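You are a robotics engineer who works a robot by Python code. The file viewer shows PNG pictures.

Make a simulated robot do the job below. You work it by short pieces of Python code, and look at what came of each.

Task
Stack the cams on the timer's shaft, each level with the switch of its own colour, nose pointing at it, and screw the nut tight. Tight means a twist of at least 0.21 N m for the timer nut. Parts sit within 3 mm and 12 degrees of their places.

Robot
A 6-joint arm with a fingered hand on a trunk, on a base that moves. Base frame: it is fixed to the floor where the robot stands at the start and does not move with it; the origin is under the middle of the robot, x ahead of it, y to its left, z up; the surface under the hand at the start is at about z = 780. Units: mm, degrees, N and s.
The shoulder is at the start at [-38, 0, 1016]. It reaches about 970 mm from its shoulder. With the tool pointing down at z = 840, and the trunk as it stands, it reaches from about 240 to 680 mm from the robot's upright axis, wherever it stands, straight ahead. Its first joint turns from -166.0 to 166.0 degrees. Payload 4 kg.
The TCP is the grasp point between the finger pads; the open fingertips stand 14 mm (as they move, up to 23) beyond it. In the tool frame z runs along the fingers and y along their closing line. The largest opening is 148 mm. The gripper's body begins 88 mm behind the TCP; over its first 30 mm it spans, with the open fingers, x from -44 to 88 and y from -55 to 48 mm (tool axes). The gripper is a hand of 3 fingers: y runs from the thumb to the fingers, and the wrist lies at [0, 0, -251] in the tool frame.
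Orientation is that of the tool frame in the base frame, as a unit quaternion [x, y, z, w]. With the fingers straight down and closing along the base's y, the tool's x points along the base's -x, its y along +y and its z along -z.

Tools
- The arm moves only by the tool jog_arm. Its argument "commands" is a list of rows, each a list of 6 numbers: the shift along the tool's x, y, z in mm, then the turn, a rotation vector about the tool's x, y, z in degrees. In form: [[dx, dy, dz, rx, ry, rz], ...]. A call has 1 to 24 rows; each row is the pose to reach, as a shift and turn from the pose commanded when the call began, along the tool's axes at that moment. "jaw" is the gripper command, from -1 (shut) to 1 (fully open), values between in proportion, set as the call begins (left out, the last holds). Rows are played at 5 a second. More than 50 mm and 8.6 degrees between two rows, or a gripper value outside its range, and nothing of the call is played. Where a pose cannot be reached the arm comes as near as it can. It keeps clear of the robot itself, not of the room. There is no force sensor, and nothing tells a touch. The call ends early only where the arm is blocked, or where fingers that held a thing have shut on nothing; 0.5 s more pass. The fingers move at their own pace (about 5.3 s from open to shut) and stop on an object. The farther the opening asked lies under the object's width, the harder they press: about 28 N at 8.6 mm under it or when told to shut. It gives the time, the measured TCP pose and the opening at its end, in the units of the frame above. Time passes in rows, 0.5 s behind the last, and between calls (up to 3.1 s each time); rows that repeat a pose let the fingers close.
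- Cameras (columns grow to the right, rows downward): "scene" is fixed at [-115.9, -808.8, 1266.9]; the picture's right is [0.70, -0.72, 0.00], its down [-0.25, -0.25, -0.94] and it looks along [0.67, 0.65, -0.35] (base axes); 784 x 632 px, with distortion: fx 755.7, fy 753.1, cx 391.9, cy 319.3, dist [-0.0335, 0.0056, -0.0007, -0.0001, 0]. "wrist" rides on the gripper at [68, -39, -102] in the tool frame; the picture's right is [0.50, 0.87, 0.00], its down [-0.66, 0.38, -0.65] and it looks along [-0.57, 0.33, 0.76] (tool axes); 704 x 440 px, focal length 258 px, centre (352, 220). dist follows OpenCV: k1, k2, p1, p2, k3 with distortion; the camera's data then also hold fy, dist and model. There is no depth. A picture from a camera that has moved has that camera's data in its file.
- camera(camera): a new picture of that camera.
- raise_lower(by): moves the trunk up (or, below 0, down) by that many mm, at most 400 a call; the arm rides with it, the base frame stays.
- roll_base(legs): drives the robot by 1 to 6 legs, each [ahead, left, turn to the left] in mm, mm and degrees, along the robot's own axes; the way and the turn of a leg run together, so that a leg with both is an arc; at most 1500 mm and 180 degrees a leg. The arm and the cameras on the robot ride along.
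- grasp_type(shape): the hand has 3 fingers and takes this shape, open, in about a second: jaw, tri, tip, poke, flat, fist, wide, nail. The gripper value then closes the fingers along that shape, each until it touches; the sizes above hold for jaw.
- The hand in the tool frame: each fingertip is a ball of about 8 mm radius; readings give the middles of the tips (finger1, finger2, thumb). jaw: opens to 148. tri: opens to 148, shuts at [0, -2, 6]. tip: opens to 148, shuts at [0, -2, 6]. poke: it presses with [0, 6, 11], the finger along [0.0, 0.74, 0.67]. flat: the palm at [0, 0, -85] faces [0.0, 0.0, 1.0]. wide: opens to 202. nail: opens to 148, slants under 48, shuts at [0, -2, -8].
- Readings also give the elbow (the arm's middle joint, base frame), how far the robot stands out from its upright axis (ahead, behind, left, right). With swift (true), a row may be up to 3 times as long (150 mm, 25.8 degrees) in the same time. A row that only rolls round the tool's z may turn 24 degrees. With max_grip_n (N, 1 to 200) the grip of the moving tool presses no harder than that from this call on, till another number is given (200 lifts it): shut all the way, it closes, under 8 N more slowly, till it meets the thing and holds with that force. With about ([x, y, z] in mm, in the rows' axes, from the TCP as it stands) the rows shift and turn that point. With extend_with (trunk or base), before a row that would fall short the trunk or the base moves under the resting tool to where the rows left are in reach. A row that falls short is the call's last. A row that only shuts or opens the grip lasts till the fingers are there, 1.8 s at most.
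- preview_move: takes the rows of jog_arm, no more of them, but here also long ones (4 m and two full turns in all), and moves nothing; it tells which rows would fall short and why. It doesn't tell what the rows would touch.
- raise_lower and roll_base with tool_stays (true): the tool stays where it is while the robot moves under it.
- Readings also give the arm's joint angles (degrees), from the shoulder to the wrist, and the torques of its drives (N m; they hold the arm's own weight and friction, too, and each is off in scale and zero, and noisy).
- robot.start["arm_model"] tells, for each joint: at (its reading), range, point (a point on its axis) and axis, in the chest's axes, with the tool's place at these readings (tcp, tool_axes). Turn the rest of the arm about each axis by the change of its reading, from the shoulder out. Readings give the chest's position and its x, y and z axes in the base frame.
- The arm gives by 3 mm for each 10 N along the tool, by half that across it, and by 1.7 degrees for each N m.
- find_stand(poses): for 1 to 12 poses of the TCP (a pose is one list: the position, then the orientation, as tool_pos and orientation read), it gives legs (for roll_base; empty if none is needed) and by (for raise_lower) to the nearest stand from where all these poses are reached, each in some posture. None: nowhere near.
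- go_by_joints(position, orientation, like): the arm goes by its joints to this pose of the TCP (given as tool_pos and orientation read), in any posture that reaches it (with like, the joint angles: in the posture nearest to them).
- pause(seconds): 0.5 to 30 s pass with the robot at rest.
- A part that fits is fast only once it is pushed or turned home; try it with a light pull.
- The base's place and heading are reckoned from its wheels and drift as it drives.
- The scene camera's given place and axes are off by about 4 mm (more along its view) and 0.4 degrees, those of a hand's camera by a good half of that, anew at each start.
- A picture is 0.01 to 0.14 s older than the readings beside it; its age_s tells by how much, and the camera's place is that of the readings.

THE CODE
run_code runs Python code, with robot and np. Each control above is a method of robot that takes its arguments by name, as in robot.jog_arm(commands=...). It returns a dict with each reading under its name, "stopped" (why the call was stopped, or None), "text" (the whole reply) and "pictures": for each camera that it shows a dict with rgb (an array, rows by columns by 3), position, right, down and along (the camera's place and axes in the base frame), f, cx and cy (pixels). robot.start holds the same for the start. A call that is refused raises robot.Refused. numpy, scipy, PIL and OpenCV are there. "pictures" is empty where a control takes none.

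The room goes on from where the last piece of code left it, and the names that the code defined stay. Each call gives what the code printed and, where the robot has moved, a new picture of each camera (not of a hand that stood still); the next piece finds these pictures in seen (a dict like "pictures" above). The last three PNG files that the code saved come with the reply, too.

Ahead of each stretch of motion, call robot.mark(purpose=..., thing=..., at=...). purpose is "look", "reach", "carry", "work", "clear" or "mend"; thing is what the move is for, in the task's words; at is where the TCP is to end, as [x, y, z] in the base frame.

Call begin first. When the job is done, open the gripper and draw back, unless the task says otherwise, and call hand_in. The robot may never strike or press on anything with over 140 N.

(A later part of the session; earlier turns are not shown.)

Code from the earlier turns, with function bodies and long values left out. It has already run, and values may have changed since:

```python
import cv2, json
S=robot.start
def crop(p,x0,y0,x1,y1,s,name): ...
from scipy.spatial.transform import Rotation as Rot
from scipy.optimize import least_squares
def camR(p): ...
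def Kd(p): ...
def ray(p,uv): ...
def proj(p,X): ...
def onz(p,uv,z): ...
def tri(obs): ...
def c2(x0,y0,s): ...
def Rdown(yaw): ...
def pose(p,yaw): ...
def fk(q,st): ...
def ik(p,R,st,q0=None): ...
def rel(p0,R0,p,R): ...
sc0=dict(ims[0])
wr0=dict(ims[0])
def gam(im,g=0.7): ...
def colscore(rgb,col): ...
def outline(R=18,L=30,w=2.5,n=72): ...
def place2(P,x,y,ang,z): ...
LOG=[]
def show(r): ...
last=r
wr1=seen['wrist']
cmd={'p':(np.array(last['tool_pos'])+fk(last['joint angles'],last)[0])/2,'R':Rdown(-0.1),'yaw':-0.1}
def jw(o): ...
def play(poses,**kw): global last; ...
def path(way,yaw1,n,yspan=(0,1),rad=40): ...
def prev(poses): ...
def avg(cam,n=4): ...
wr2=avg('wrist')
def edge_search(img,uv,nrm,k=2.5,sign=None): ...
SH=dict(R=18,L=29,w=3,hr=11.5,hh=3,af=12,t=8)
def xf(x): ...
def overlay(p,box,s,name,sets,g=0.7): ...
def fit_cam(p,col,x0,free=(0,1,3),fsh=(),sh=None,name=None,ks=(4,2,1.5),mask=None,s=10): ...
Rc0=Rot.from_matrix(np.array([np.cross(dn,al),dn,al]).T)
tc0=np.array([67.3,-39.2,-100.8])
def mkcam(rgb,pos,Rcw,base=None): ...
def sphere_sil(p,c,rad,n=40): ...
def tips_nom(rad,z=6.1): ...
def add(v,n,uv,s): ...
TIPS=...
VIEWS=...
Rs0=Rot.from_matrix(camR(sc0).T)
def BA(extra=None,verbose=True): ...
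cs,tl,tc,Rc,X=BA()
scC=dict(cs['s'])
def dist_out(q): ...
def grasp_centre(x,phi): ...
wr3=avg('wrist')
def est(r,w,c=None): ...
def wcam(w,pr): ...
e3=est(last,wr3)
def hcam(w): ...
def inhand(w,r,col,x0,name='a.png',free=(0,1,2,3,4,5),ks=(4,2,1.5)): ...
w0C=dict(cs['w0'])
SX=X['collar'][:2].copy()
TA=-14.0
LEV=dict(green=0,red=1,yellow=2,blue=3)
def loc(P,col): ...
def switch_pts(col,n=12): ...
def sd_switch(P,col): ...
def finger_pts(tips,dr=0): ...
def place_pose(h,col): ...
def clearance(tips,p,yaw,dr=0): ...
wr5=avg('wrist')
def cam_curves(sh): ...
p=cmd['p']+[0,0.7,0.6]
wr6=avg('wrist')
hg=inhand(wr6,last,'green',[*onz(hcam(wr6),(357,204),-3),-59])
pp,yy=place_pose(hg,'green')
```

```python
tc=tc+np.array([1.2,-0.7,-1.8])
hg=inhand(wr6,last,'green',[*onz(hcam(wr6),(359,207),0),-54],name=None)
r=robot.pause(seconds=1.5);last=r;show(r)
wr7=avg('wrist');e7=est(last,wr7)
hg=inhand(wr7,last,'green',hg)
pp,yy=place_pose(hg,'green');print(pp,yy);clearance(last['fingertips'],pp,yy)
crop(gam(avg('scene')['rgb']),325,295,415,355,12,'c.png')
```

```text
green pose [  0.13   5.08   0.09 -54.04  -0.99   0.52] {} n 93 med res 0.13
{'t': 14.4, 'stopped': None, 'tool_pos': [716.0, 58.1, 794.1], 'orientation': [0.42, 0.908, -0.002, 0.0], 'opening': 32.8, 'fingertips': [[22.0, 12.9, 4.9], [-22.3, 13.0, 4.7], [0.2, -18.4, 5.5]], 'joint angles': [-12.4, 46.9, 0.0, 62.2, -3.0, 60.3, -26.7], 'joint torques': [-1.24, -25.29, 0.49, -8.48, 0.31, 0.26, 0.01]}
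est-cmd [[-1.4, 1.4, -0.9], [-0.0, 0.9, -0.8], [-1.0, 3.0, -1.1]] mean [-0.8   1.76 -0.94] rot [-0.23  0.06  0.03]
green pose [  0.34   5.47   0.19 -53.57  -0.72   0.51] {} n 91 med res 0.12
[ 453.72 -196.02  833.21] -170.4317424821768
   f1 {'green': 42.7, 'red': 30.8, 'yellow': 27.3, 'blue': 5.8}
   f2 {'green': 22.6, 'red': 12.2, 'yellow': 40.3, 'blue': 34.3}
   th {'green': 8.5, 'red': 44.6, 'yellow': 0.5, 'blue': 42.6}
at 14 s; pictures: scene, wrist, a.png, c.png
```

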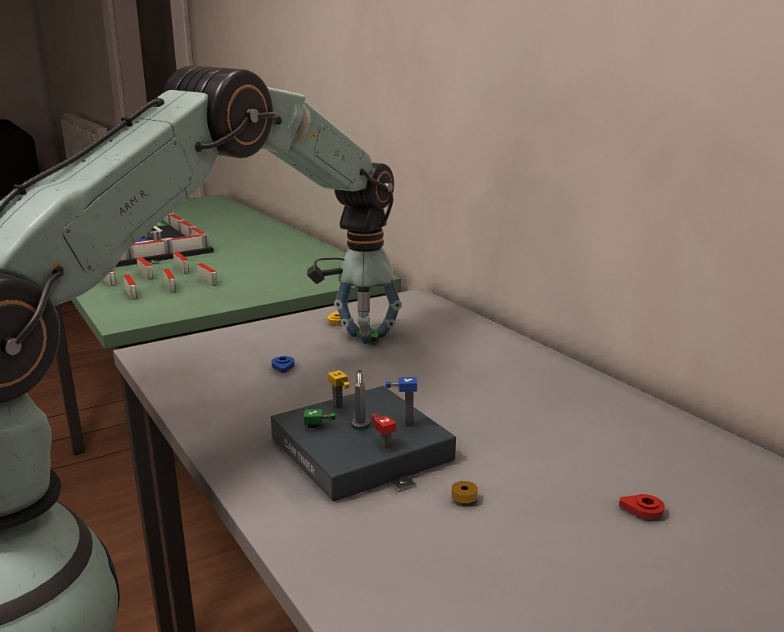

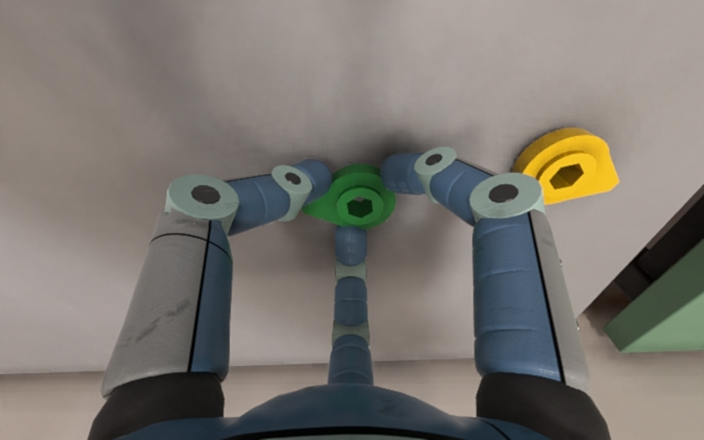

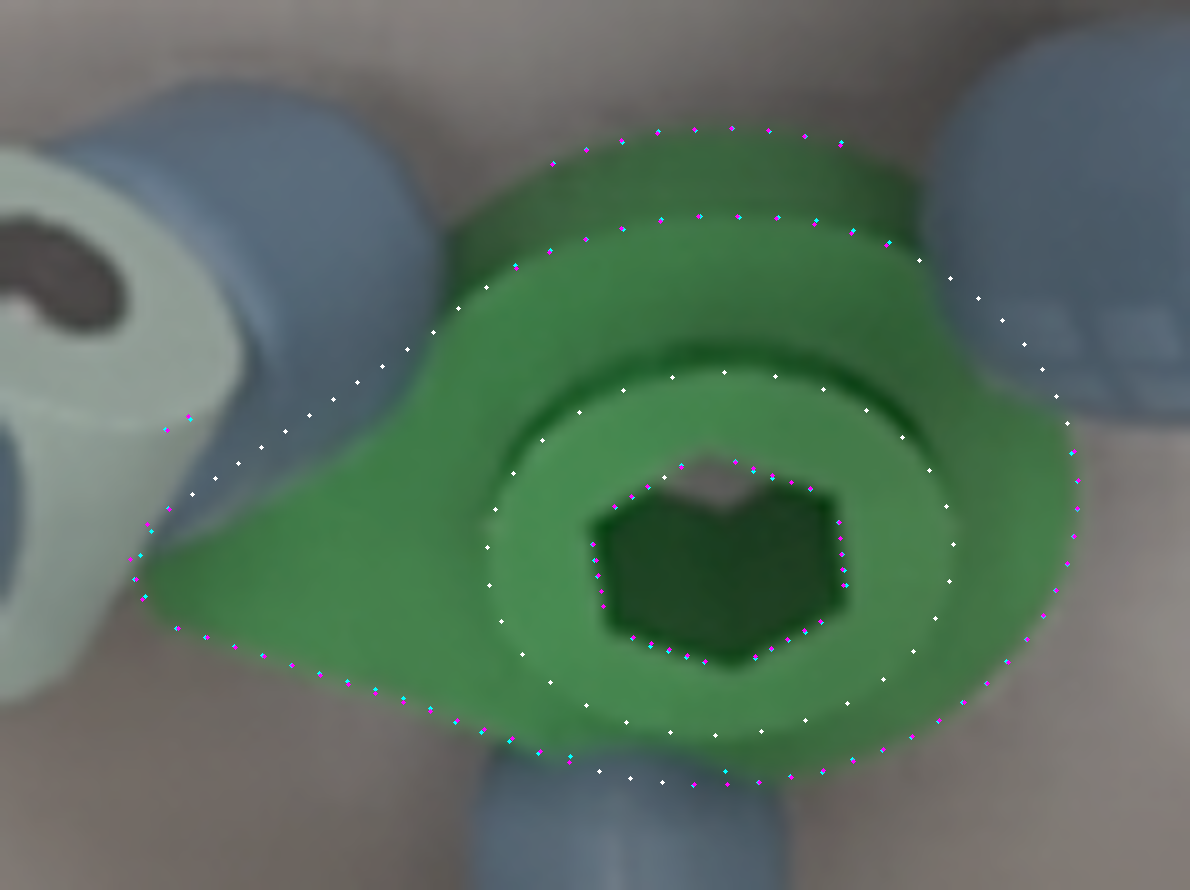

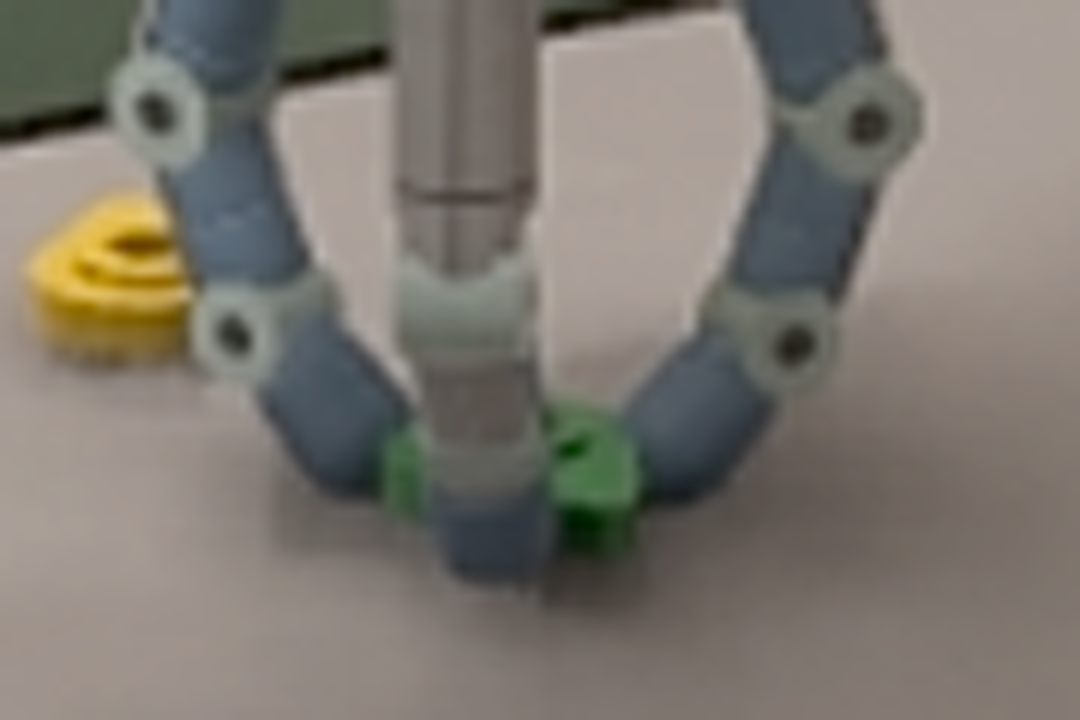

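```python
def Rz(a): return Rot.from_euler('z',a,degrees=True)
y0=cmd['yaw'];y1=y0+8.5;c=np.array([0.3,5.3,0]);p=cmd['p']+Rz(y0).apply(c)-Rz(y1).apply(c);p[2]=795.0
robot.mark(purpose='mend',thing='green cam',at=list(map(float,p)))
r=play([(cmd['p'].copy(),y0),(p,y1)],jaw=jw(48))
w=avg('wrist',2);h_=inhand(w,last,'green',[0,5.3,-1,-61],name=None)
r=play([(p,y1)]*4,jaw=-1,max_grip_n=7)
wr8=avg('wrist');e8=est(last,wr8)
hg=inhand(wr8,last,'green',h_)
pp,yy=place_pose(hg,'green');print(pp,yy);clearance(last['fingertips'],pp,yy)
```

```text
# 6 t 15.9 stopped None pos [718.0, 57.8, 795.2] err [0.08 1.71 0.2 ] rot err [-0.3  -0.13  0.09] open 49.8 
  tips [[28.1, 15.2, 6.3], [-31.7, 18.7, 6.3], [0.4, -32.8, 5.6]] 
  q [-12.3, 46.8, 0.0, 62.3, -3.0, 60.2, -35.3] tau [-1.47, -25.17, 0.65, -8.28, 0.19, 0.36, 0.12]
green pose [ -0.05   5.52  -1.58 -61.02   0.4   -0.21] {} n 130 med res 0.13
# 7 t 17.6 stopped None pos [718.0, 57.8, 795.1] err [0.08 1.71 0.1 ] rot err [-0.3  -0.13 -0.02] open 30.8 
  tips [[21.4, 11.4, 4.2], [-24.8, 14.6, 6.0], [0.1, -20.4, 5.9]] 
  q [-12.4, 46.8, 0.0, 62.2, -3.0, 60.2, -35.2] tau [-0.66, -25.26, 0.69, -8.22, 0.2, 0.35, 0.07]
est-cmd [[0.1, 1.7, 0.1], [0.3, 1.6, 0.3], [-0.0, 1.5, -0.6]] mean [ 0.1   1.61 -0.06] rot [-0.23 -0.12  0.02]
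green pose [  1.54   4.44   0.01 -62.74  -0.74   0.67] {} n 76 med res 0.15
[ 454.32 -196.76  833.39] -161.2586844079545
   f1 {'green': 41.3, 'red': 34.4, 'yellow': 23.5, 'blue': 11.6}
   f2 {'green': 28.8, 'red': 5.9, 'yellow': 44.7, 'blue': 31.4}
   th {'green': 5.3, 'red': 44.9, 'yellow': 4.3, 'blue': 44.6}
at 18 s; pictures: scene, wrist, a.png
```

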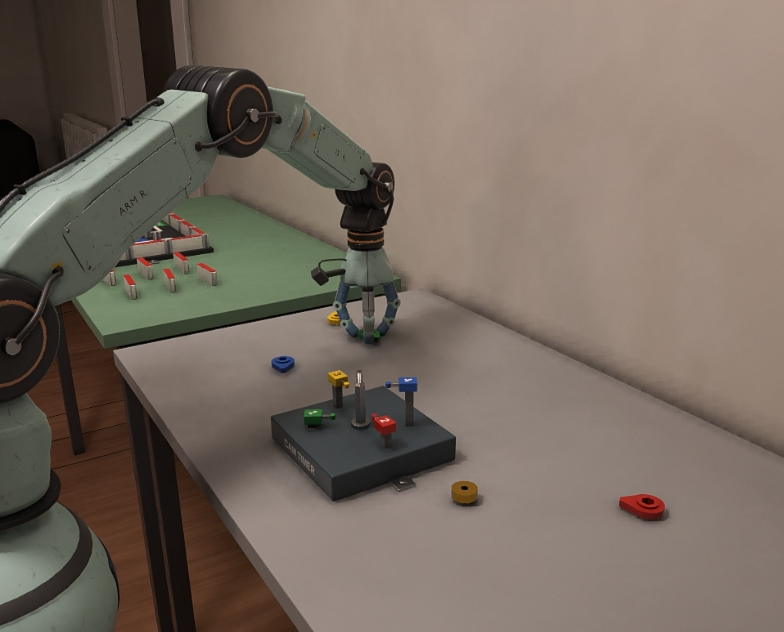

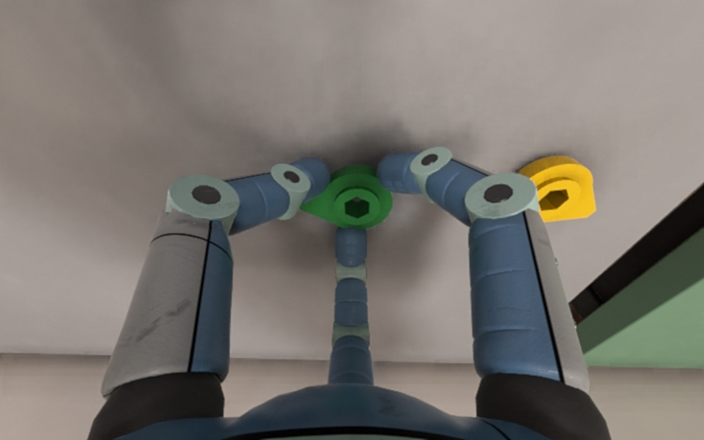

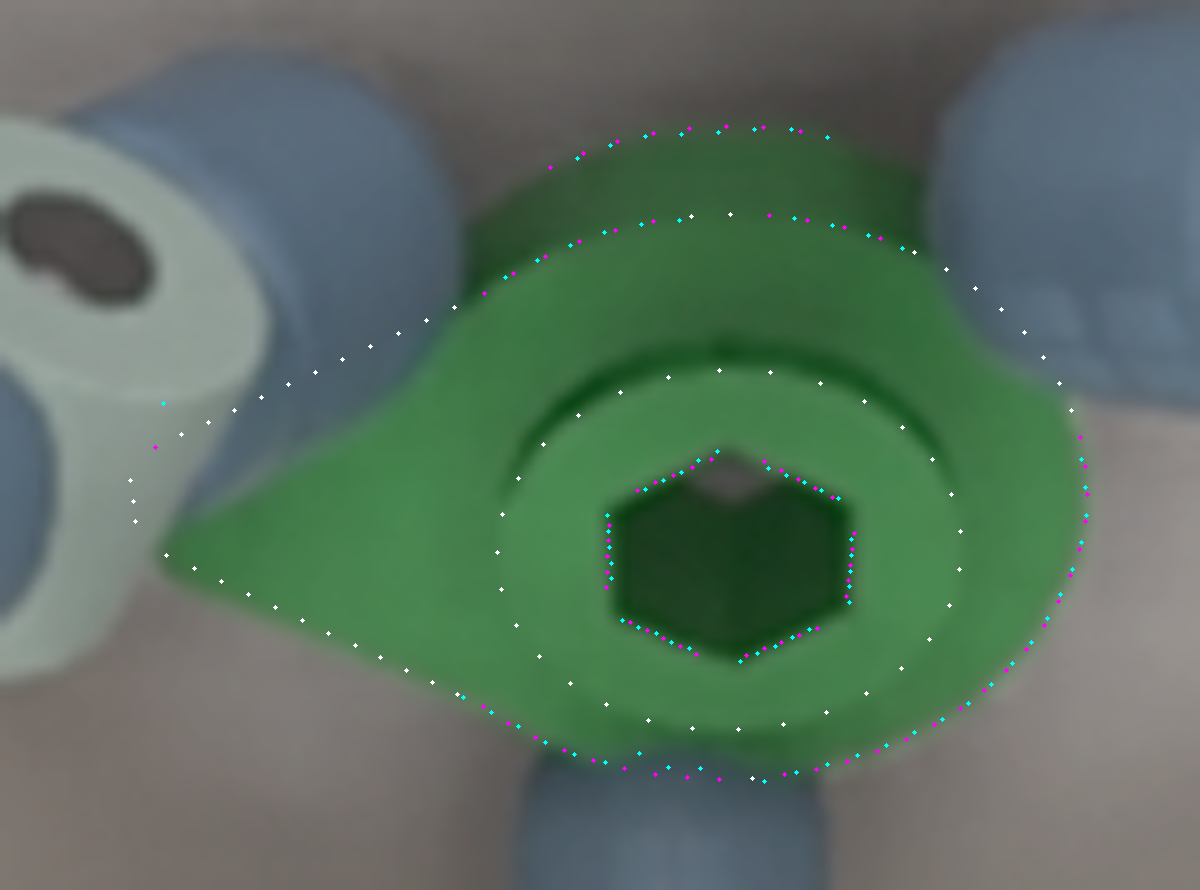

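```python
def occl(h,tips,rad=11.0):
    Fp=np.concatenate([Rdown(0).apply(f) for f in finger_pts(tips)])
    def mask(X,uv,lab):
        o=h['position'];d=X-o;L=np.linalg.norm(d,axis=1);d=d/L[:,None]
        t=np.clip(d@(Fp-o).T,0,L[:,None]);D_=np.linalg.norm(o+d[:,None]*t[...,None]-Fp[None],axis=2).min(1)
        return (D_>rad)|(lab=='h')
    return mask
def inhand(w,r,col,x0,name='a.png',free=(0,1,2,3,4,5),ks=(4,3,2)):
    h=hcam(w);m=occl(h,r['fingertips'])
    x=fit_cam(h,col,x0,free=range(4),mask=m,ks=ks)[0]
    return fit_cam(h,col,x,free=free,name=name,mask=m,ks=(2,1.5,1.2))[0]
hg=inhand(wr8,last,'green',[1.5,4.4,0,-57])
pp,yy=place_pose(hg,'green');print(pp,yy);clearance(last['fingertips'],pp,yy)
```

```text
green pose [  2.15   4.88  -1.03 -59.24   0.     0.  ] {} n 74 med res 0.1
green pose [  1.94   4.73  -0.64 -58.95  -0.48   0.8 ] {} n 75 med res 0.1
[ 454.94 -196.39  834.04] -165.04780102834275
   f1 {'green': 42.1, 'red': 33.7, 'yellow': 24.8, 'blue': 10.1}
   f2 {'green': 27.1, 'red': 7.9, 'yellow': 43.6, 'blue': 32.5}
   th {'green': 7.5, 'red': 45.7, 'yellow': 1.9, 'blue': 44.2}
at 18 s; pictures: a.png
```

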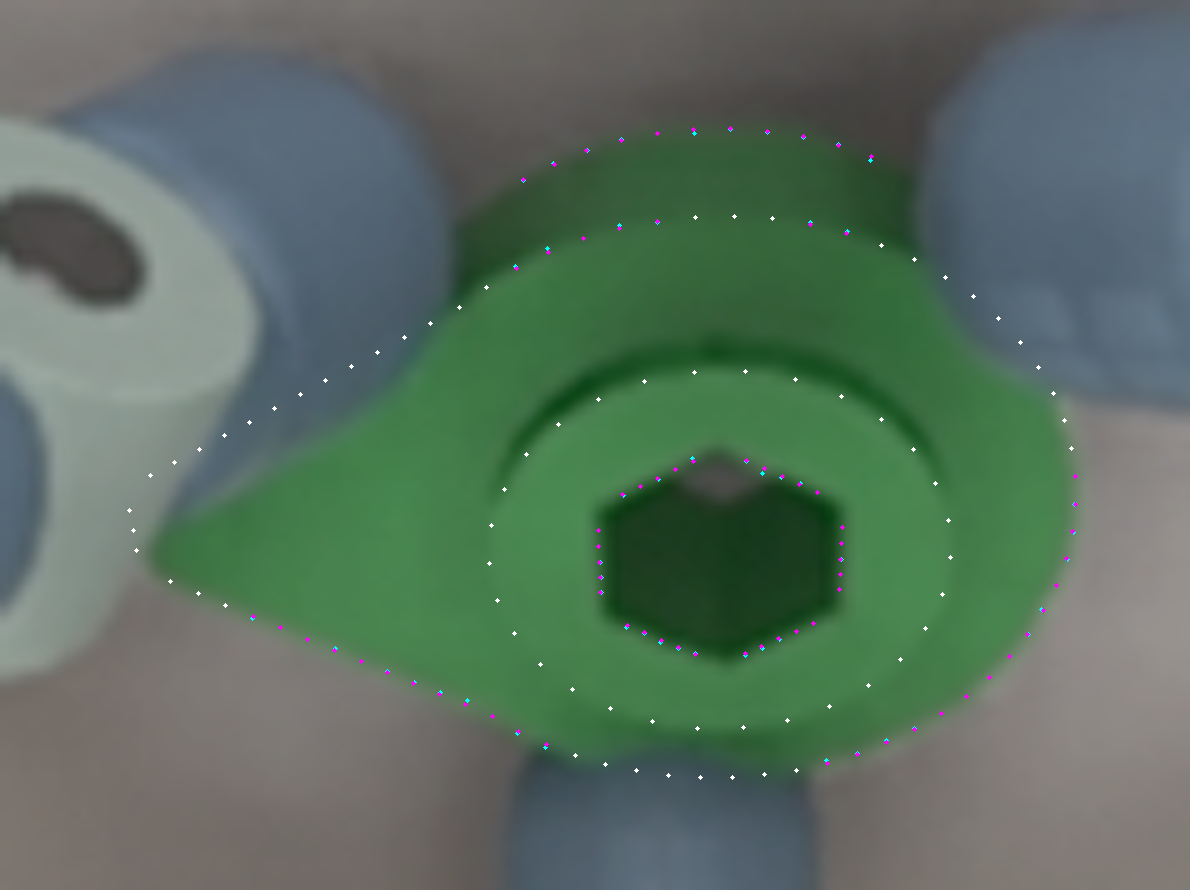

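```python
p=cmd['p'].copy();tgt=np.array([pp[0],pp[1]-1.2,942])
ps=path([p+[0,0,110],(tgt[0]+40,tgt[1]+38,955),tgt],yy,22,yspan=(.04,.97),rad=55)
prev(ps)
robot.mark(purpose='carry',thing='green cam',at=list(map(float,pp)))
r=play(ps)
wr9=avg('wrist');sc9=avg('scene');e9=est(last,wr9)
hg=inhand(wr9,last,'green',hg[:4])
pp,yy=place_pose(hg,'green');print(pp,yy);clearance(last['fingertips'],pp,yy)
```

```text
max step 22.9 6.6
every row is in reach
fingertips at the last pose, as now bent (base frame): [[478.0, -202.0, 937.0], [435.0, -216.0, 936.0], [450.0, -177.0, 936.0]]
# 8 t 22.4 stopped None pos [455.0, -196.1, 941.5] err [ 0.06  1.49 -0.5 ] rot err [ 0.01 -0.11 -0.01] open 30.9 
  tips [[21.2, 12.1, 6.2], [-24.8, 14.6, 6.0], [0.1, -20.4, 5.9]] 
  q [19.2, -0.4, 0.0, 118.5, 4.6, 51.7, 53.3] tau [-0.11, -12.27, 0.22, -8.21, 0.16, 0.37, 0.11]
est-cmd [[0.1, 1.5, -0.5], [0.2, 1.7, -0.6], [1.6, 0.5, -0.7]] mean [ 0.61  1.23 -0.6 ] rot [ 0.03 -0.02 -0.01]
green pose [  2.29   5.46  -1.3  -58.45   0.     0.  ] {} n 72 med res 0.19
green pose [  1.68   5.15  -0.32 -59.54  -1.33   0.59] {} n 70 med res 0.13
[ 454.53 -196.05  833.72] -164.45515332389664
   f1 {'green': 41.9, 'red': 33.4, 'yellow': 24.7, 'blue': 9.8}
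   f2 {'green': 26.9, 'red': 8.1, 'yellow': 43.6, 'blue': 32.7}
   th {'green': 6.8, 'red': 46.0, 'yellow': 2.5, 'blue': 44.8}
at 22 s; pictures: scene, wrist, a.png
```

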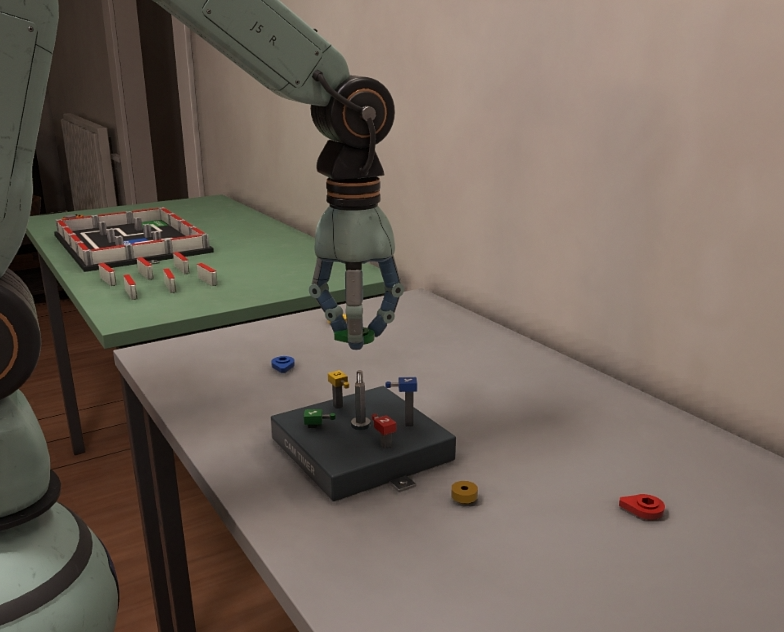

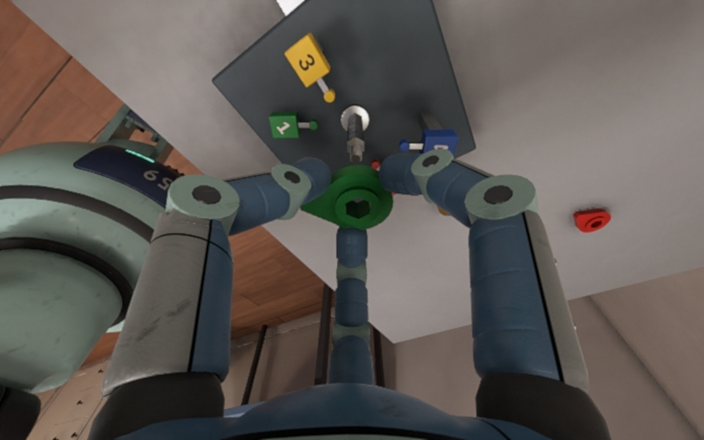

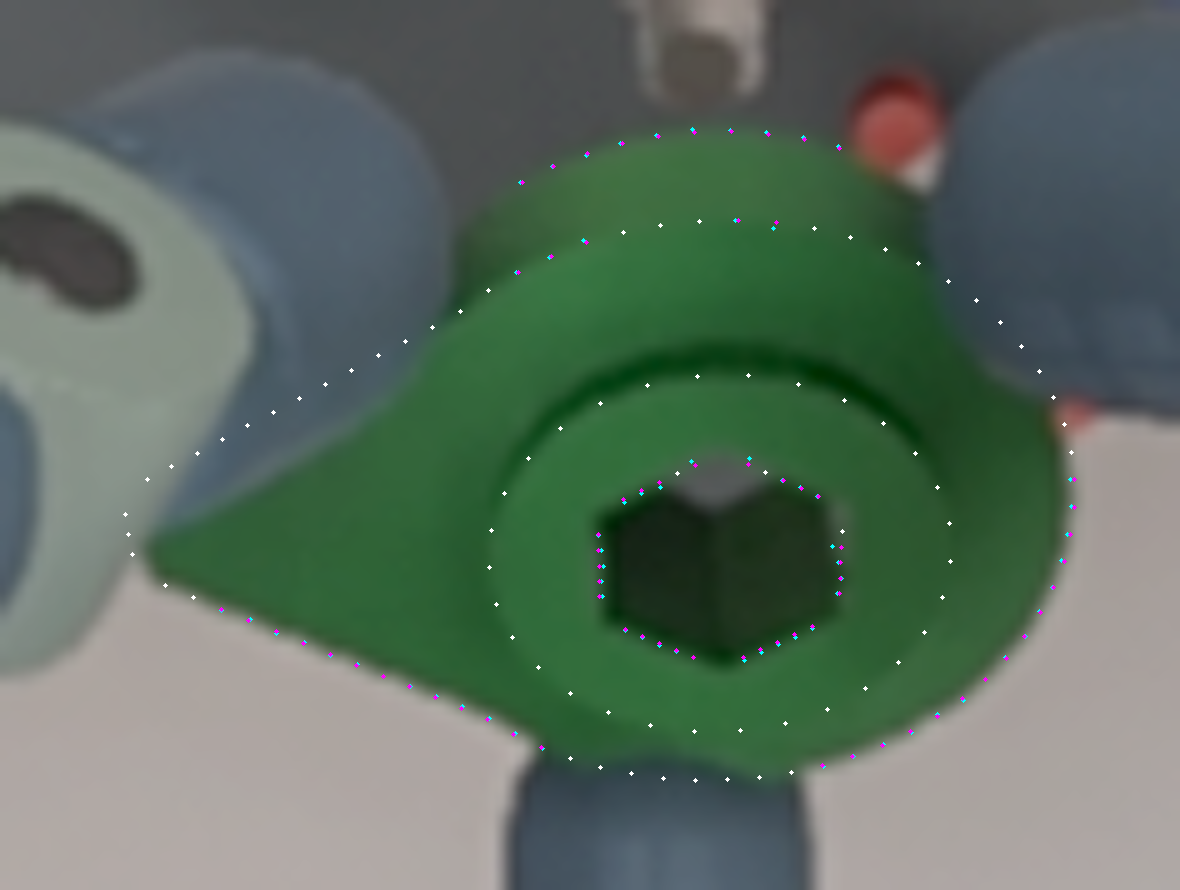

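```python
TM=dict(a=83.7,b=83.7,r0=47.6,r1=68.4,hw=9,zt=21,rr=34.5,rz=18,ro=3.5,cr=12,cz=8,tr=3,tz=76,pitch=14)
LD=dict(green=150,red=270,yellow=90,blue=330)
def timer_curves(m):
    P=[];T=[];lab=[]
    def seg(a,b,n,l):
        a=np.array(a,float);b=np.array(b,float)
        for f in (np.arange(n)+1)/(n+1): P.append(a+(b-a)*f);T.append((b-a)/np.linalg.norm(b-a));lab.append(l)
    def circ(c,r,n,l):
        for t in np.linspace(0,2*np.pi,n,endpoint=False): P.append(np.array(c)+[r*np.cos(t),r*np.sin(t),0]);T.append([-np.sin(t),np.cos(t),0]);lab.append(l)
    q=[(m['a'],m['b'],0),(-m['a'],m['b'],0),(-m['a'],-m['b'],0),(m['a'],-m['b'],0)]
    for i in range(4): seg(q[i],q[(i+1)%4],24,'top')
    for col,a in LD.items():
        c,s=np.cos(np.radians(a)),np.sin(np.radians(a));dz=m['pitch']*LEV[col]
        q=[(c*u-s*v,s*u+c*v,m['zt']+dz) for u,v in [(m['r1'],m['hw']),(m['r0'],m['hw']),(m['r0'],-m['hw']),(m['r1'],-m['hw'])]]
        for i in range(4): seg(q[i],q[(i+1)%4],6,col)
    circ((0,0,m['cz']),m['cr'],24,'collar');circ((0,0,m['tz']),m['tr'],12,'tip')
    return np.array(P),np.array(T,float),np.array(lab)
def timer_edges(p,x,m,k,mask=None,skip=()):
    P,T,lab=timer_curves(m);Rm=xf(x);Xw=Rm.apply(P)+x[:3];N=Rm.apply(np.cross(T,[0,0,1]))
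    uv=proj(p,Xw);t=proj(p,Xw+.1*Rm.apply(T))-uv;t/=np.linalg.norm(t,axis=1)[:,None];n=np.c_[t[:,1],-t[:,0]]
    facing=((p['position']-Xw)*N).sum(1)>0;wdt=np.abs(((proj(p,Xw-Rm.apply([0,0,10]))-uv)*n).sum(1))
    Hh,Ww=p['rgb'].shape[:2]
    use=(uv[:,0]>4)&(uv[:,1]>4)&(uv[:,0]<Ww-5)&(uv[:,1]<Hh-5)&(~facing|(wdt>2.5)|(lab=='tip')|(lab=='collar'))&~np.isin(lab,skip)
    if mask is not None: use&=mask(Xw,uv,lab)
    e,mm,ok=edge_search(p['rgb'].astype(float),uv,n,k);use&=ok&(mm>8)
    return e,n,use,uv
def hand_mask(h,tips,hc=None,rad=13):
    m0=occl(h,tips,rad)
    def mask(X,uv,lab):
        u=m0(X,uv,lab)
        if hc is not None:
            hull=cv2.convexHull(proj(h,xf(hc).apply(cam_curves(SH)[0])+hc[:3]).astype(np.float32))
            u&=np.array([cv2.pointPolygonTest(hull,(float(a),float(b)),True)<-3 for a,b in uv])|(X[:,2]>hc[2])
        return u
    return mask
def fit_timer(p,x0,mask=None,free=range(6),ks=(4,2.5,1.5),name=None,skip=(),box=None,s=5,tilt0=None):
    x=np.array(list(x0)+[0,0],float)[:6];free=list(free);P=timer_curves(TM)[0]
    for k in ks:
        e,n,use,uv=timer_edges(p,x,TM,k,mask,skip)
        def res(z):
            xx=x.copy();xx[free]=z;r=((proj(p,xf(xx).apply(P)+xx[:3])-e)*n).sum(1)[use]
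            return r if tilt0 is None else np.r_[r,np.repeat((xx[4:]-tilt0)*1.0,9)]
        o=least_squares(res,x[free],loss='cauchy',f_scale=.25*k);x[free]=o.x
    print('timer pose',x,'n',use.sum(),'med',np.median(np.abs(o.fun)).round(2))
    if name:
        uv=proj(p,xf(x).apply(P)+x[:3]);lo=uv[use].min(0)-8;hi=uv[use].max(0)+8
        overlay(p,box or [*lo,*hi],s,name,[(uv[~use],(255,255,255)),(e[use],(0,255,255)),(uv[use],(255,0,255))])
    return x
def to_hand(pr,P,ang):
    Rh=pr[1]*Rdown(0).inv();q=Rh.inv().apply(np.array(P)-pr[0]);return [*q,ang-Rh.as_euler('ZYX',degrees=True)[0]]
h9=hcam(wr9);m9=hand_mask(h9,last['fingertips'],hg)
t9=fit_timer(h9,to_hand(e9,[*SX,812.5],TA),m9,free=range(4),ks=(6,4,3))
t9=fit_timer(h9,t9,m9,name='a.png')
ts=fit_timer(scC,[*SX,811.3,TA],ks=(2,1.5),name='b.png',s=7)
t0_=fit_timer(w0C,[*SX,811.3,TA],ks=(2,1.5))
crop(gam(wr9['rgb']),320,85,395,175,12,'c.png')
```

```text
timer pose [   1.49    4.97 -126.74  150.94    0.      0.  ] n 126 med 0.25
timer pose [   1.27    4.84 -127.95  151.14   -0.79    0.8 ] n 122 med 0.25
timer pose [ 457.03 -198.99  809.53  -14.14    0.34   -0.48] n 187 med 0.27
timer pose [ 453.96 -200.52  814.35  -14.16   -0.01   -0.19] n 145 med 0.18
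at 22 s; pictures: a.png, b.png, c.png
```

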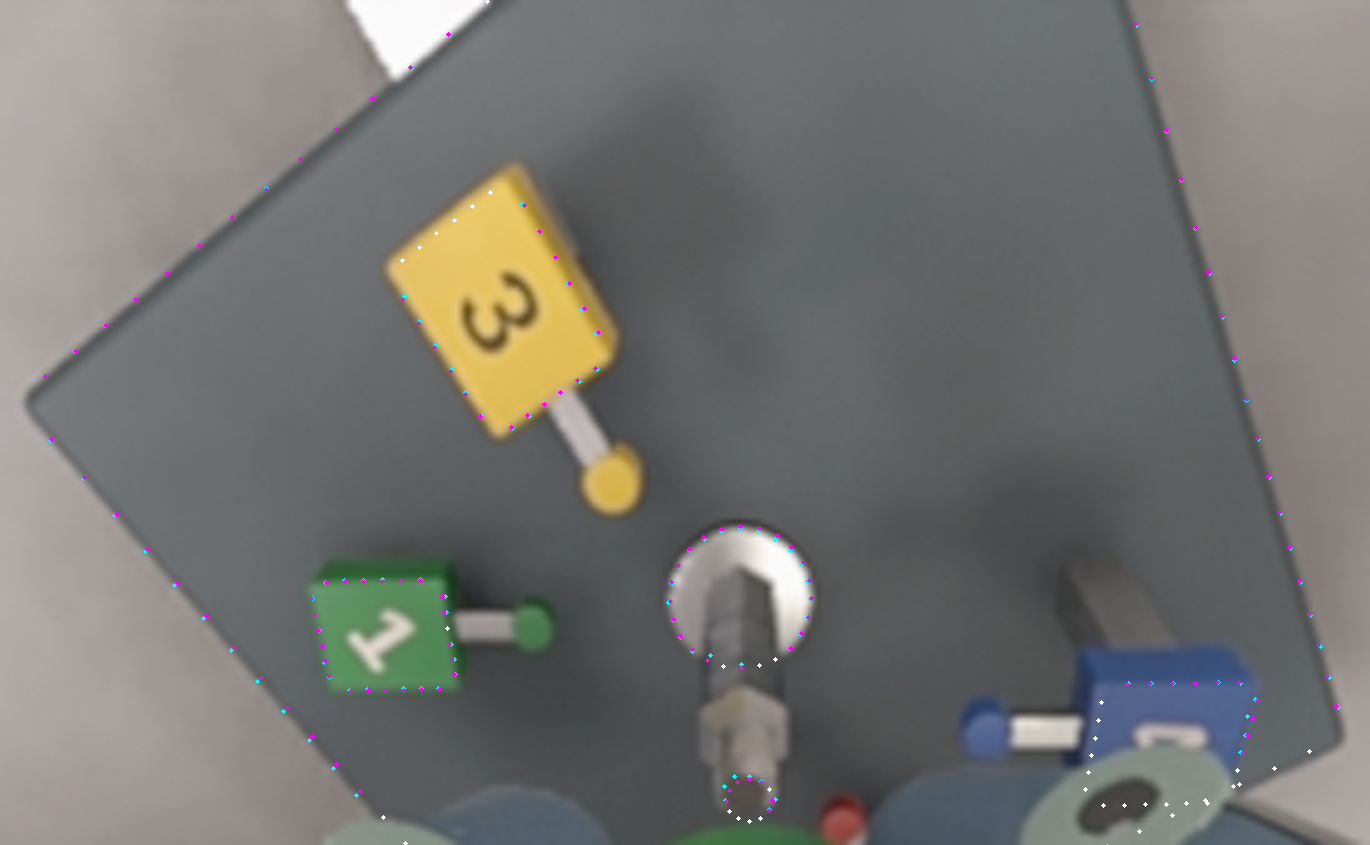

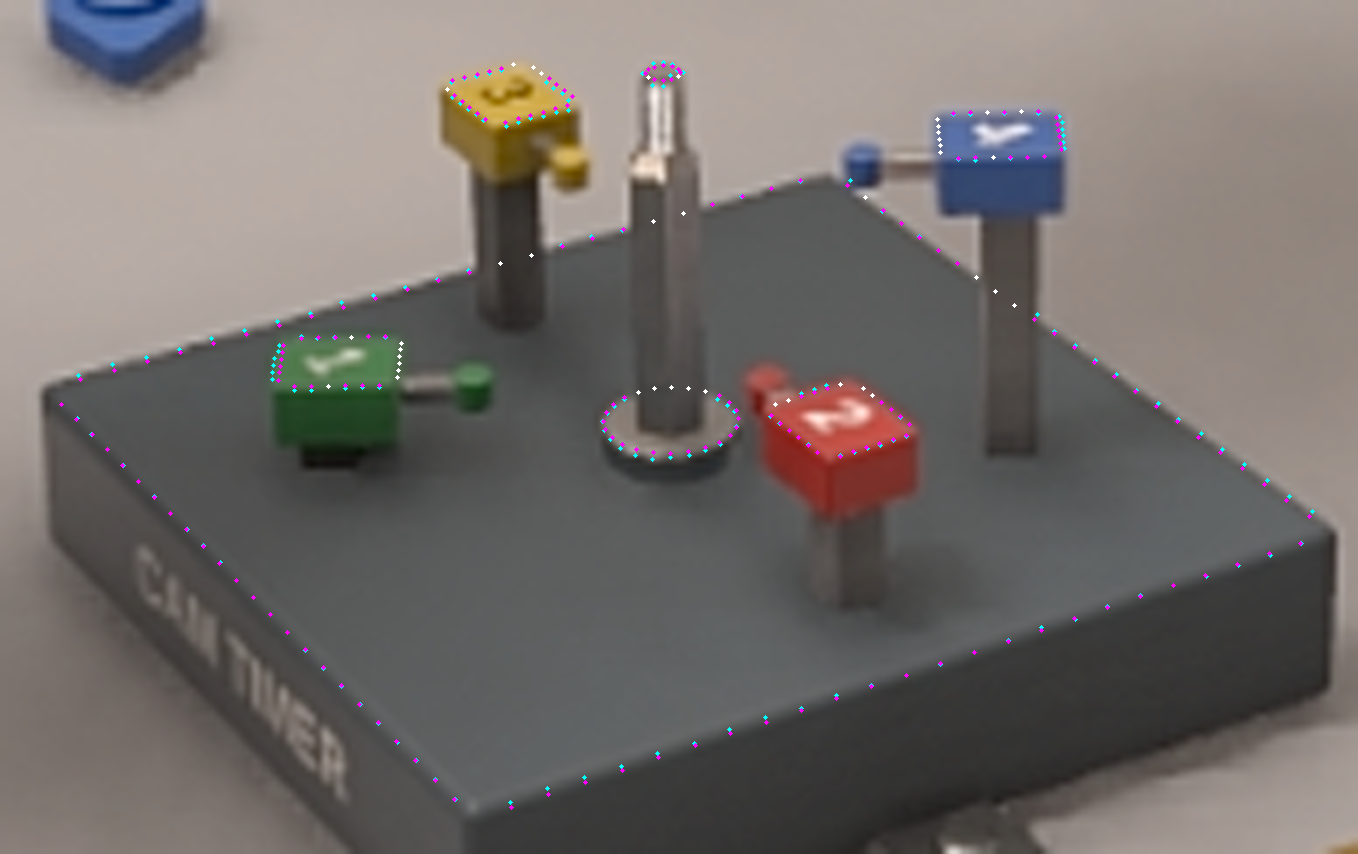

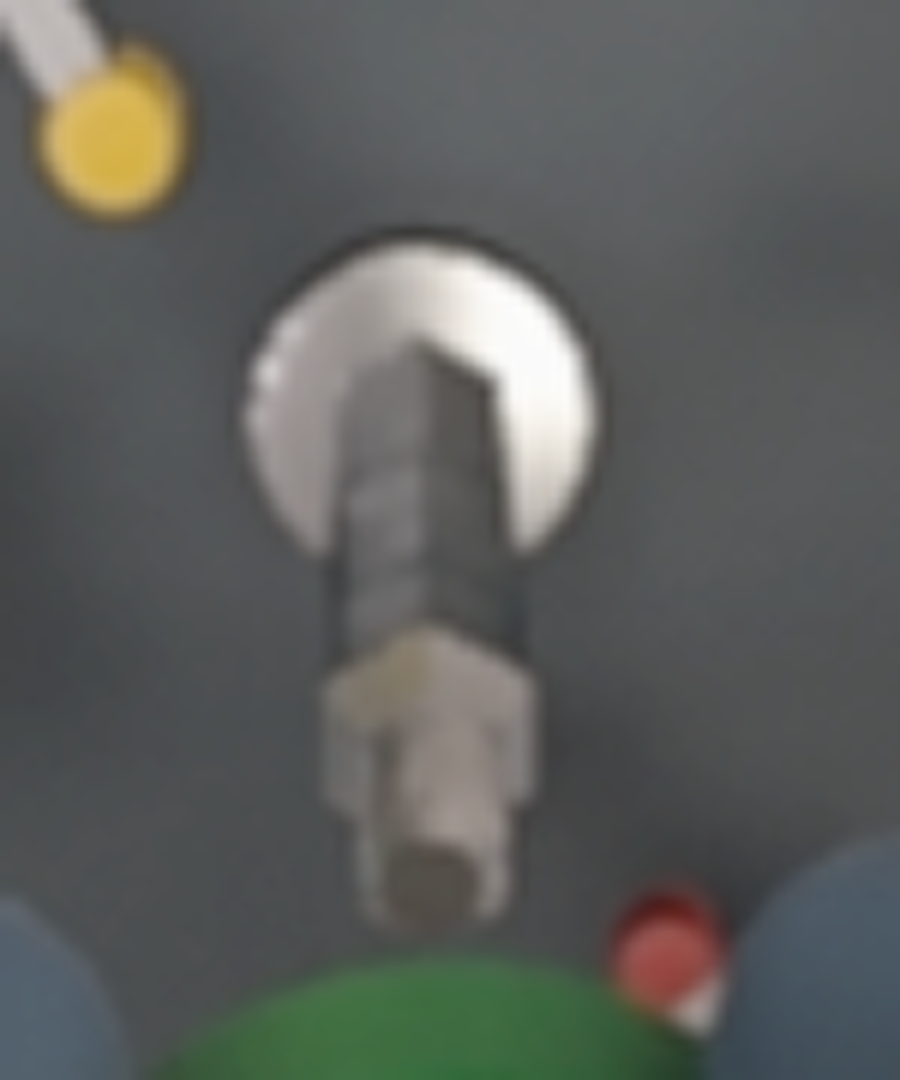

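```python
GV={} # name: dict(rgb,p,R,pre,tips,held,objs)
def addview(n,w,pr,tips,objs,held=None,pre=False): GV[n]=dict(rgb=w['rgb'],p=np.array(pr[0]),R=pr[1],tips=tips,objs=objs,held=held,pre=pre,e=np.zeros(6))
addview('w0',wr0,VIEWS['w0'],S['fingertips'],['timer','green','yellow','blue'],pre=True)
addview('w1',wr1,VIEWS['w1'],S['fingertips'],['timer','green','yellow','blue'])
addview('w2',wr2,VIEWS['w2'],LOG[0][1]['fingertips'],['green','yellow'])
addview('w3',wr3,e3,LOG[1][1]['fingertips'],['green','yellow'])
addview('w7',wr7,e7,LOG[5][1]['fingertips'],['yellow'])
addview('w9',wr9,e9,LOG[8][1]['fingertips'],['timer','red'],held=hg)
GP=dict(tc=tc-tc0,rc=(Rc*Rc0.inv()).as_rotvec(degrees=True),sp=scC['position']-sc0['position'],sr=(Rot.from_matrix(camR(scC).T)*Rs0.inv()).as_rotvec(degrees=True),dr=np.zeros(3),
 timer=np.array([454.5,-200.8,813,-14.1]),zc=np.array([793.5]),**{c:np.array([*X[c][:2],a]) for c,a in dict(green=-104.4,yellow=57,blue=-130.5,red=115).items()})
dk=['a','b','r0','r1','hw','zt','cr','cz','tr','tz','pitch']
def gcams(G_,E_):
    tc_=tc0+G_['tc'];Rc_=Rot.from_rotvec(G_['rc'],degrees=True)*Rc0
    cs={'s':mkcam(sc0['rgb'],sc0['position']+G_['sp'],Rot.from_rotvec(G_['sr'],degrees=True)*Rs0,sc0)};tl={}
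    for v,d in GV.items():
        e=E_[v];p=d['p']+e[:3];R=Rot.from_rotvec(e[3:],degrees=True)*d['R']
        if d['pre']: Rd=Rz(G_['dr'][2]);p=Rd.apply(p)+[*G_['dr'][:2],0];R=Rd*R
        tl[v]=(p,R);cs[v]=mkcam(d['rgb'],p+R.apply(tc_),R*Rc_)
    return cs,tl,tc_,Rc_
def opose(G_,o): return np.r_[G_['timer'],0,0] if o=='timer' else np.r_[G_[o][:2],G_['zc'],G_[o][2],0,0]
def cam_edges(p,x,k,mask):
    P,T,lab=cam_curves(SH);Rm=xf(x);Xw=Rm.apply(P)+x[:3];N=Rm.apply(np.cross(T,[0,0,1]));facing=((p['position']-Xw)*N).sum(1)>0
    uv=proj(p,Xw);t=proj(p,Xw+.1*Rm.apply(T))-uv;t/=np.linalg.norm(t,axis=1)[:,None];n=np.c_[t[:,1],-t[:,0]]
    wdt=np.abs(((proj(p,Xw+[0,0,8])-uv)*n).sum(1))
    use=(lab=='h')|((lab=='o')&(~facing|(wdt>2.6)))|((lab=='b')&facing&(wdt>1.5))
    if mask: use&=mask(Xw,uv,np.full(len(lab),'o'))
    e,m,ok=edge_search(p['rgb'].astype(float),uv,n,k);return e,n,use&ok&(m>5),uv
CP=cam_curves(SH)[0]
def GBA(ks=(3,2,1.5)):
    global tc,Rc,scC,cs,tl
    for k in ks:
        cs,tl,tc,Rc=gcams(GP,{v:d['e'] for v,d in GV.items()});M=[]
        for v in cs:
            mask=None
            if v!='s':
                d=GV[v];m0=hand_mask(hcam(d),d['tips'],d['held']);Rh=(tl[v][1]*Rdown(0).inv()).inv()
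                mask=lambda X_,uv,lab:m0(Rh.apply(X_-tl[v][0]),uv,lab)
            for o in (['timer','green','yellow','blue','red'] if v=='s' else GV[v]['objs']):
                e,n,use,uv=timer_edges(cs[v],opose(GP,o),TM,k,mask,GV.get(v,{}).get('skip',())) if o=='timer' else cam_edges(cs[v],opose(GP,o),min(k,2) if v in('w0','w1','s') else k*1.5,mask)
                if use.any(): M.append((v,o,e[use],n[use],use))
        keys=list(GP);sz=[len(GP[a]) for a in keys]
        def unpack(z):
            G_={};i=0
            for a,s in zip(keys,sz): G_[a]=z[i:i+s];i+=s
            E_={}
            for v in GV: E_[v]=z[i:i+6];i+=6
            m=dict(TM);m.update(zip(dk,z[i:]));return G_,E_,m
        cache={}
        def res(z,rep=False):
            G_,E_,m=unpack(z);c=gcams(G_,E_)[0];key=tuple(z[-len(dk):])
            if key not in cache: cache[key]=timer_curves(m)[0]
            TP=cache[key]
            r=[G_['tc']/2,G_['rc']/.25,G_['sp']/4,G_['sr']/.4,G_['dr']/[1.5,1.5,.15]]+[E_[v]/([.45]*3+[.07]*3) for v in GV]
            for v,o,e,n,use in M:
                x=opose(G_,o);q=((proj(c[v],xf(x).apply((TP if o=='timer' else CP)[use])+x[:3])-e)*n).sum(1)
                if rep: print('   ',v,o,len(q),np.median(np.abs(q)).round(2),end=';')
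                r.append(np.sign(q)*np.sqrt(np.log1p((q/(.25*k))**2))*.25*k/.6)
            r+=[(proj(c['s'],VIEWS[v][0]+VIEWS[v][1].apply(cc))[0]-uv)/1.0 for v,cc,uv,s in TIPS]
            return np.concatenate(r)
        z0=np.concatenate([GP[a] for a in keys]+[d['e'] for d in GV.values()]+[[TM[a] for a in dk]])
        o_=least_squares(res,z0,max_nfev=12);G_,E_,m=unpack(o_.x);GP.update(G_);TM.update(m)
        for v in GV: GV[v]['e']=E_[v]
    res(o_.x,True);sd=unpack(np.sqrt(np.diag(np.linalg.pinv(o_.jac.T@o_.jac))))[0];print()
    for a in keys: print(a,GP[a],'+-',sd[a])
    print({a:round(float(TM[a]),2) for a in dk});print({v:d['e'].round(2).tolist() for v,d in GV.items()})
    cs,tl,tc,Rc=gcams(GP,{v:d['e'] for v,d in GV.items()});scC=cs['s']
import time;t_=time.time();GBA((4,3,2,1.5));print(time.time()-t_,tc)
```

```text
s timer 186 0.11;    s green 105 0.16;    s yellow 99 0.07;    s blue 131 0.11;    s red 113 0.1;    w0 timer 145 0.11;    w0 green 100 0.27;    w0 yellow 93 0.17;    w0 blue 63 0.19;    w1 timer 45 0.09;    w1 green 88 0.28;    w1 yellow 93 0.15;    w1 blue 85 0.19;    w2 green 122 0.13;    w2 yellow 116 0.2;    w3 green 127 0.12;    w3 yellow 115 0.17;    w7 yellow 102 0.14;    w9 timer 124 0.15;    w9 red 128 0.24;
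tc [-1.44  1.51  1.71] +- [0.33 0.3  0.65]
rc [-0.19 -0.24 -0.42] +- [0.05 0.07 0.1 ]
sp [ 0.82 -2.33 -0.45] +- [1.38 1.4  0.98]
sr [ 0.07  0.04 -0.08] +- [0.03 0.05 0.09]
dr [-0.31 -0.93  0.02] +- [0.63 0.83 0.07]
timer [ 454.29 -202.6   811.48  -13.86] +- [0.33 0.34 0.65 0.11]
zc [792.52] +- [0.65]
green [ 719.59   56.21 -104.24] +- [0.33 0.34 0.23]
yellow [735.63 154.74  56.84] +- [0.43 0.39 0.25]
blue [ 543.97   69.2  -129.16] +- [0.36 0.35 0.83]
red [ 577.54 -525.66  114.09] +- [0.86 0.65 0.67]
{'a': 84.69, 'b': 84.79, 'r0': 47.21, 'r1': 69.12, 'hw': 8.93, 'zt': 19.79, 'cr': 12.01, 'cz': 6.62, 'tr': 3.19, 'tz': 75.87, 'pitch': 14.13}
{'w0': [-0.03, -0.08, 0.29, -0.03, 0.01, 0.02], 'w1': [-0.3, -0.05, -0.06, 0.01, 0.02, 0.03], 'w2': [-0.17, 0.2, 0.24, -0.0, 0.01, 0.02], 'w3': [0.22, -0.18, -0.24, -0.02, 0.01, -0.03], 'w7': [0.47, -0.08, -0.36, -0.01, -0.0, -0.01], 'w9': [-0.02, 0.1, 0.04, -0.07, 0.05, 0.0]}
8.725798845291138 [ 65.86 -37.69 -99.09]
at 22 s; pictures: none, as the robot has not moved
```

```python
SX=GP['timer'][:2].copy();TA=GP['timer'][3];ZT=GP['timer'][2];Z0=ZT+TM['cz'];DIR={c:TA+a for c,a in LD.items()}
def align(col,hc,skip=(),names=('a.png','b.png'),w=None):
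    w=w or avg('wrist');pr=est(last,w);h=hcam(w)
    hc=inhand(w,last,col,hc[:4],name=names[0])
    m=hand_mask(h,last['fingertips'],hc);tilt=(pr[1]*Rdown(0).inv()).inv().apply([0,0,1]);tilt=np.degrees([-tilt[1],tilt[0]])
    x0=[*to_hand(pr,[*SX,ZT],TA),*tilt];print('pred',np.array(x0))
    t=fit_timer(h,x0,m,free=range(4),ks=(4,2.5),skip=skip)
    t=fit_timer(h,t,m,ks=(2,1.5),skip=skip,name=names[1],tilt0=tilt,s=4)
    Rt=xf(t);top=Rz(TA).apply(Rt.inv().apply(hc[:3]-t[:3]));ax=Rz(TA).apply((Rt.inv()*xf(hc)).apply([0,0,1]))
    da=((Rt.inv()*xf(hc)).as_euler('ZYX',degrees=True)[0]-LD[col]+180)%360-180
    print('HOLE rel shaft: top',top[:2],'bottom',(top-14*ax)[:2],'cam bottom over timer top',round(top[2]-14,2),'over seat',round(top[2]-TM['cz']-TM['pitch']*(LEV[col]+1),2),'angle err',round(da,2),'tilt',np.degrees(ax[:2]))
    return w,pr,hc,t,top,da
_,_,hg,t9,top,da=align('green',hg,w=wr9)
```

```text
est-cmd [[0.1, 1.5, -0.5], [0.2, 1.7, -0.6], [1.6, 0.5, -0.7]] mean [ 0.61  1.23 -0.6 ] rot [ 0.03 -0.02 -0.01]
green pose [  2.34   5.84  -2.37 -58.11   0.     0.  ] {} n 71 med res 0.22
green pose [  1.8    5.57  -1.48 -59.07  -1.25   0.68] {} n 70 med res 0.13
pred [   2.87    5.75 -129.92  151.19    0.02   -0.03]
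timer pose [   2.73    5.71 -129.81  151.19    0.02   -0.03] n 126 med 0.15
timer pose [   2.7     5.71 -129.88  151.19    0.06    0.17] n 125 med 0.1
HOLE rel shaft: top [1.22 0.32] bottom [1.26 0.67] cam bottom over timer top 114.4 over seat 107.64 angle err -0.25 tilt [-0.16 -1.4 ]
at 22 s; pictures: a.png, b.png
```

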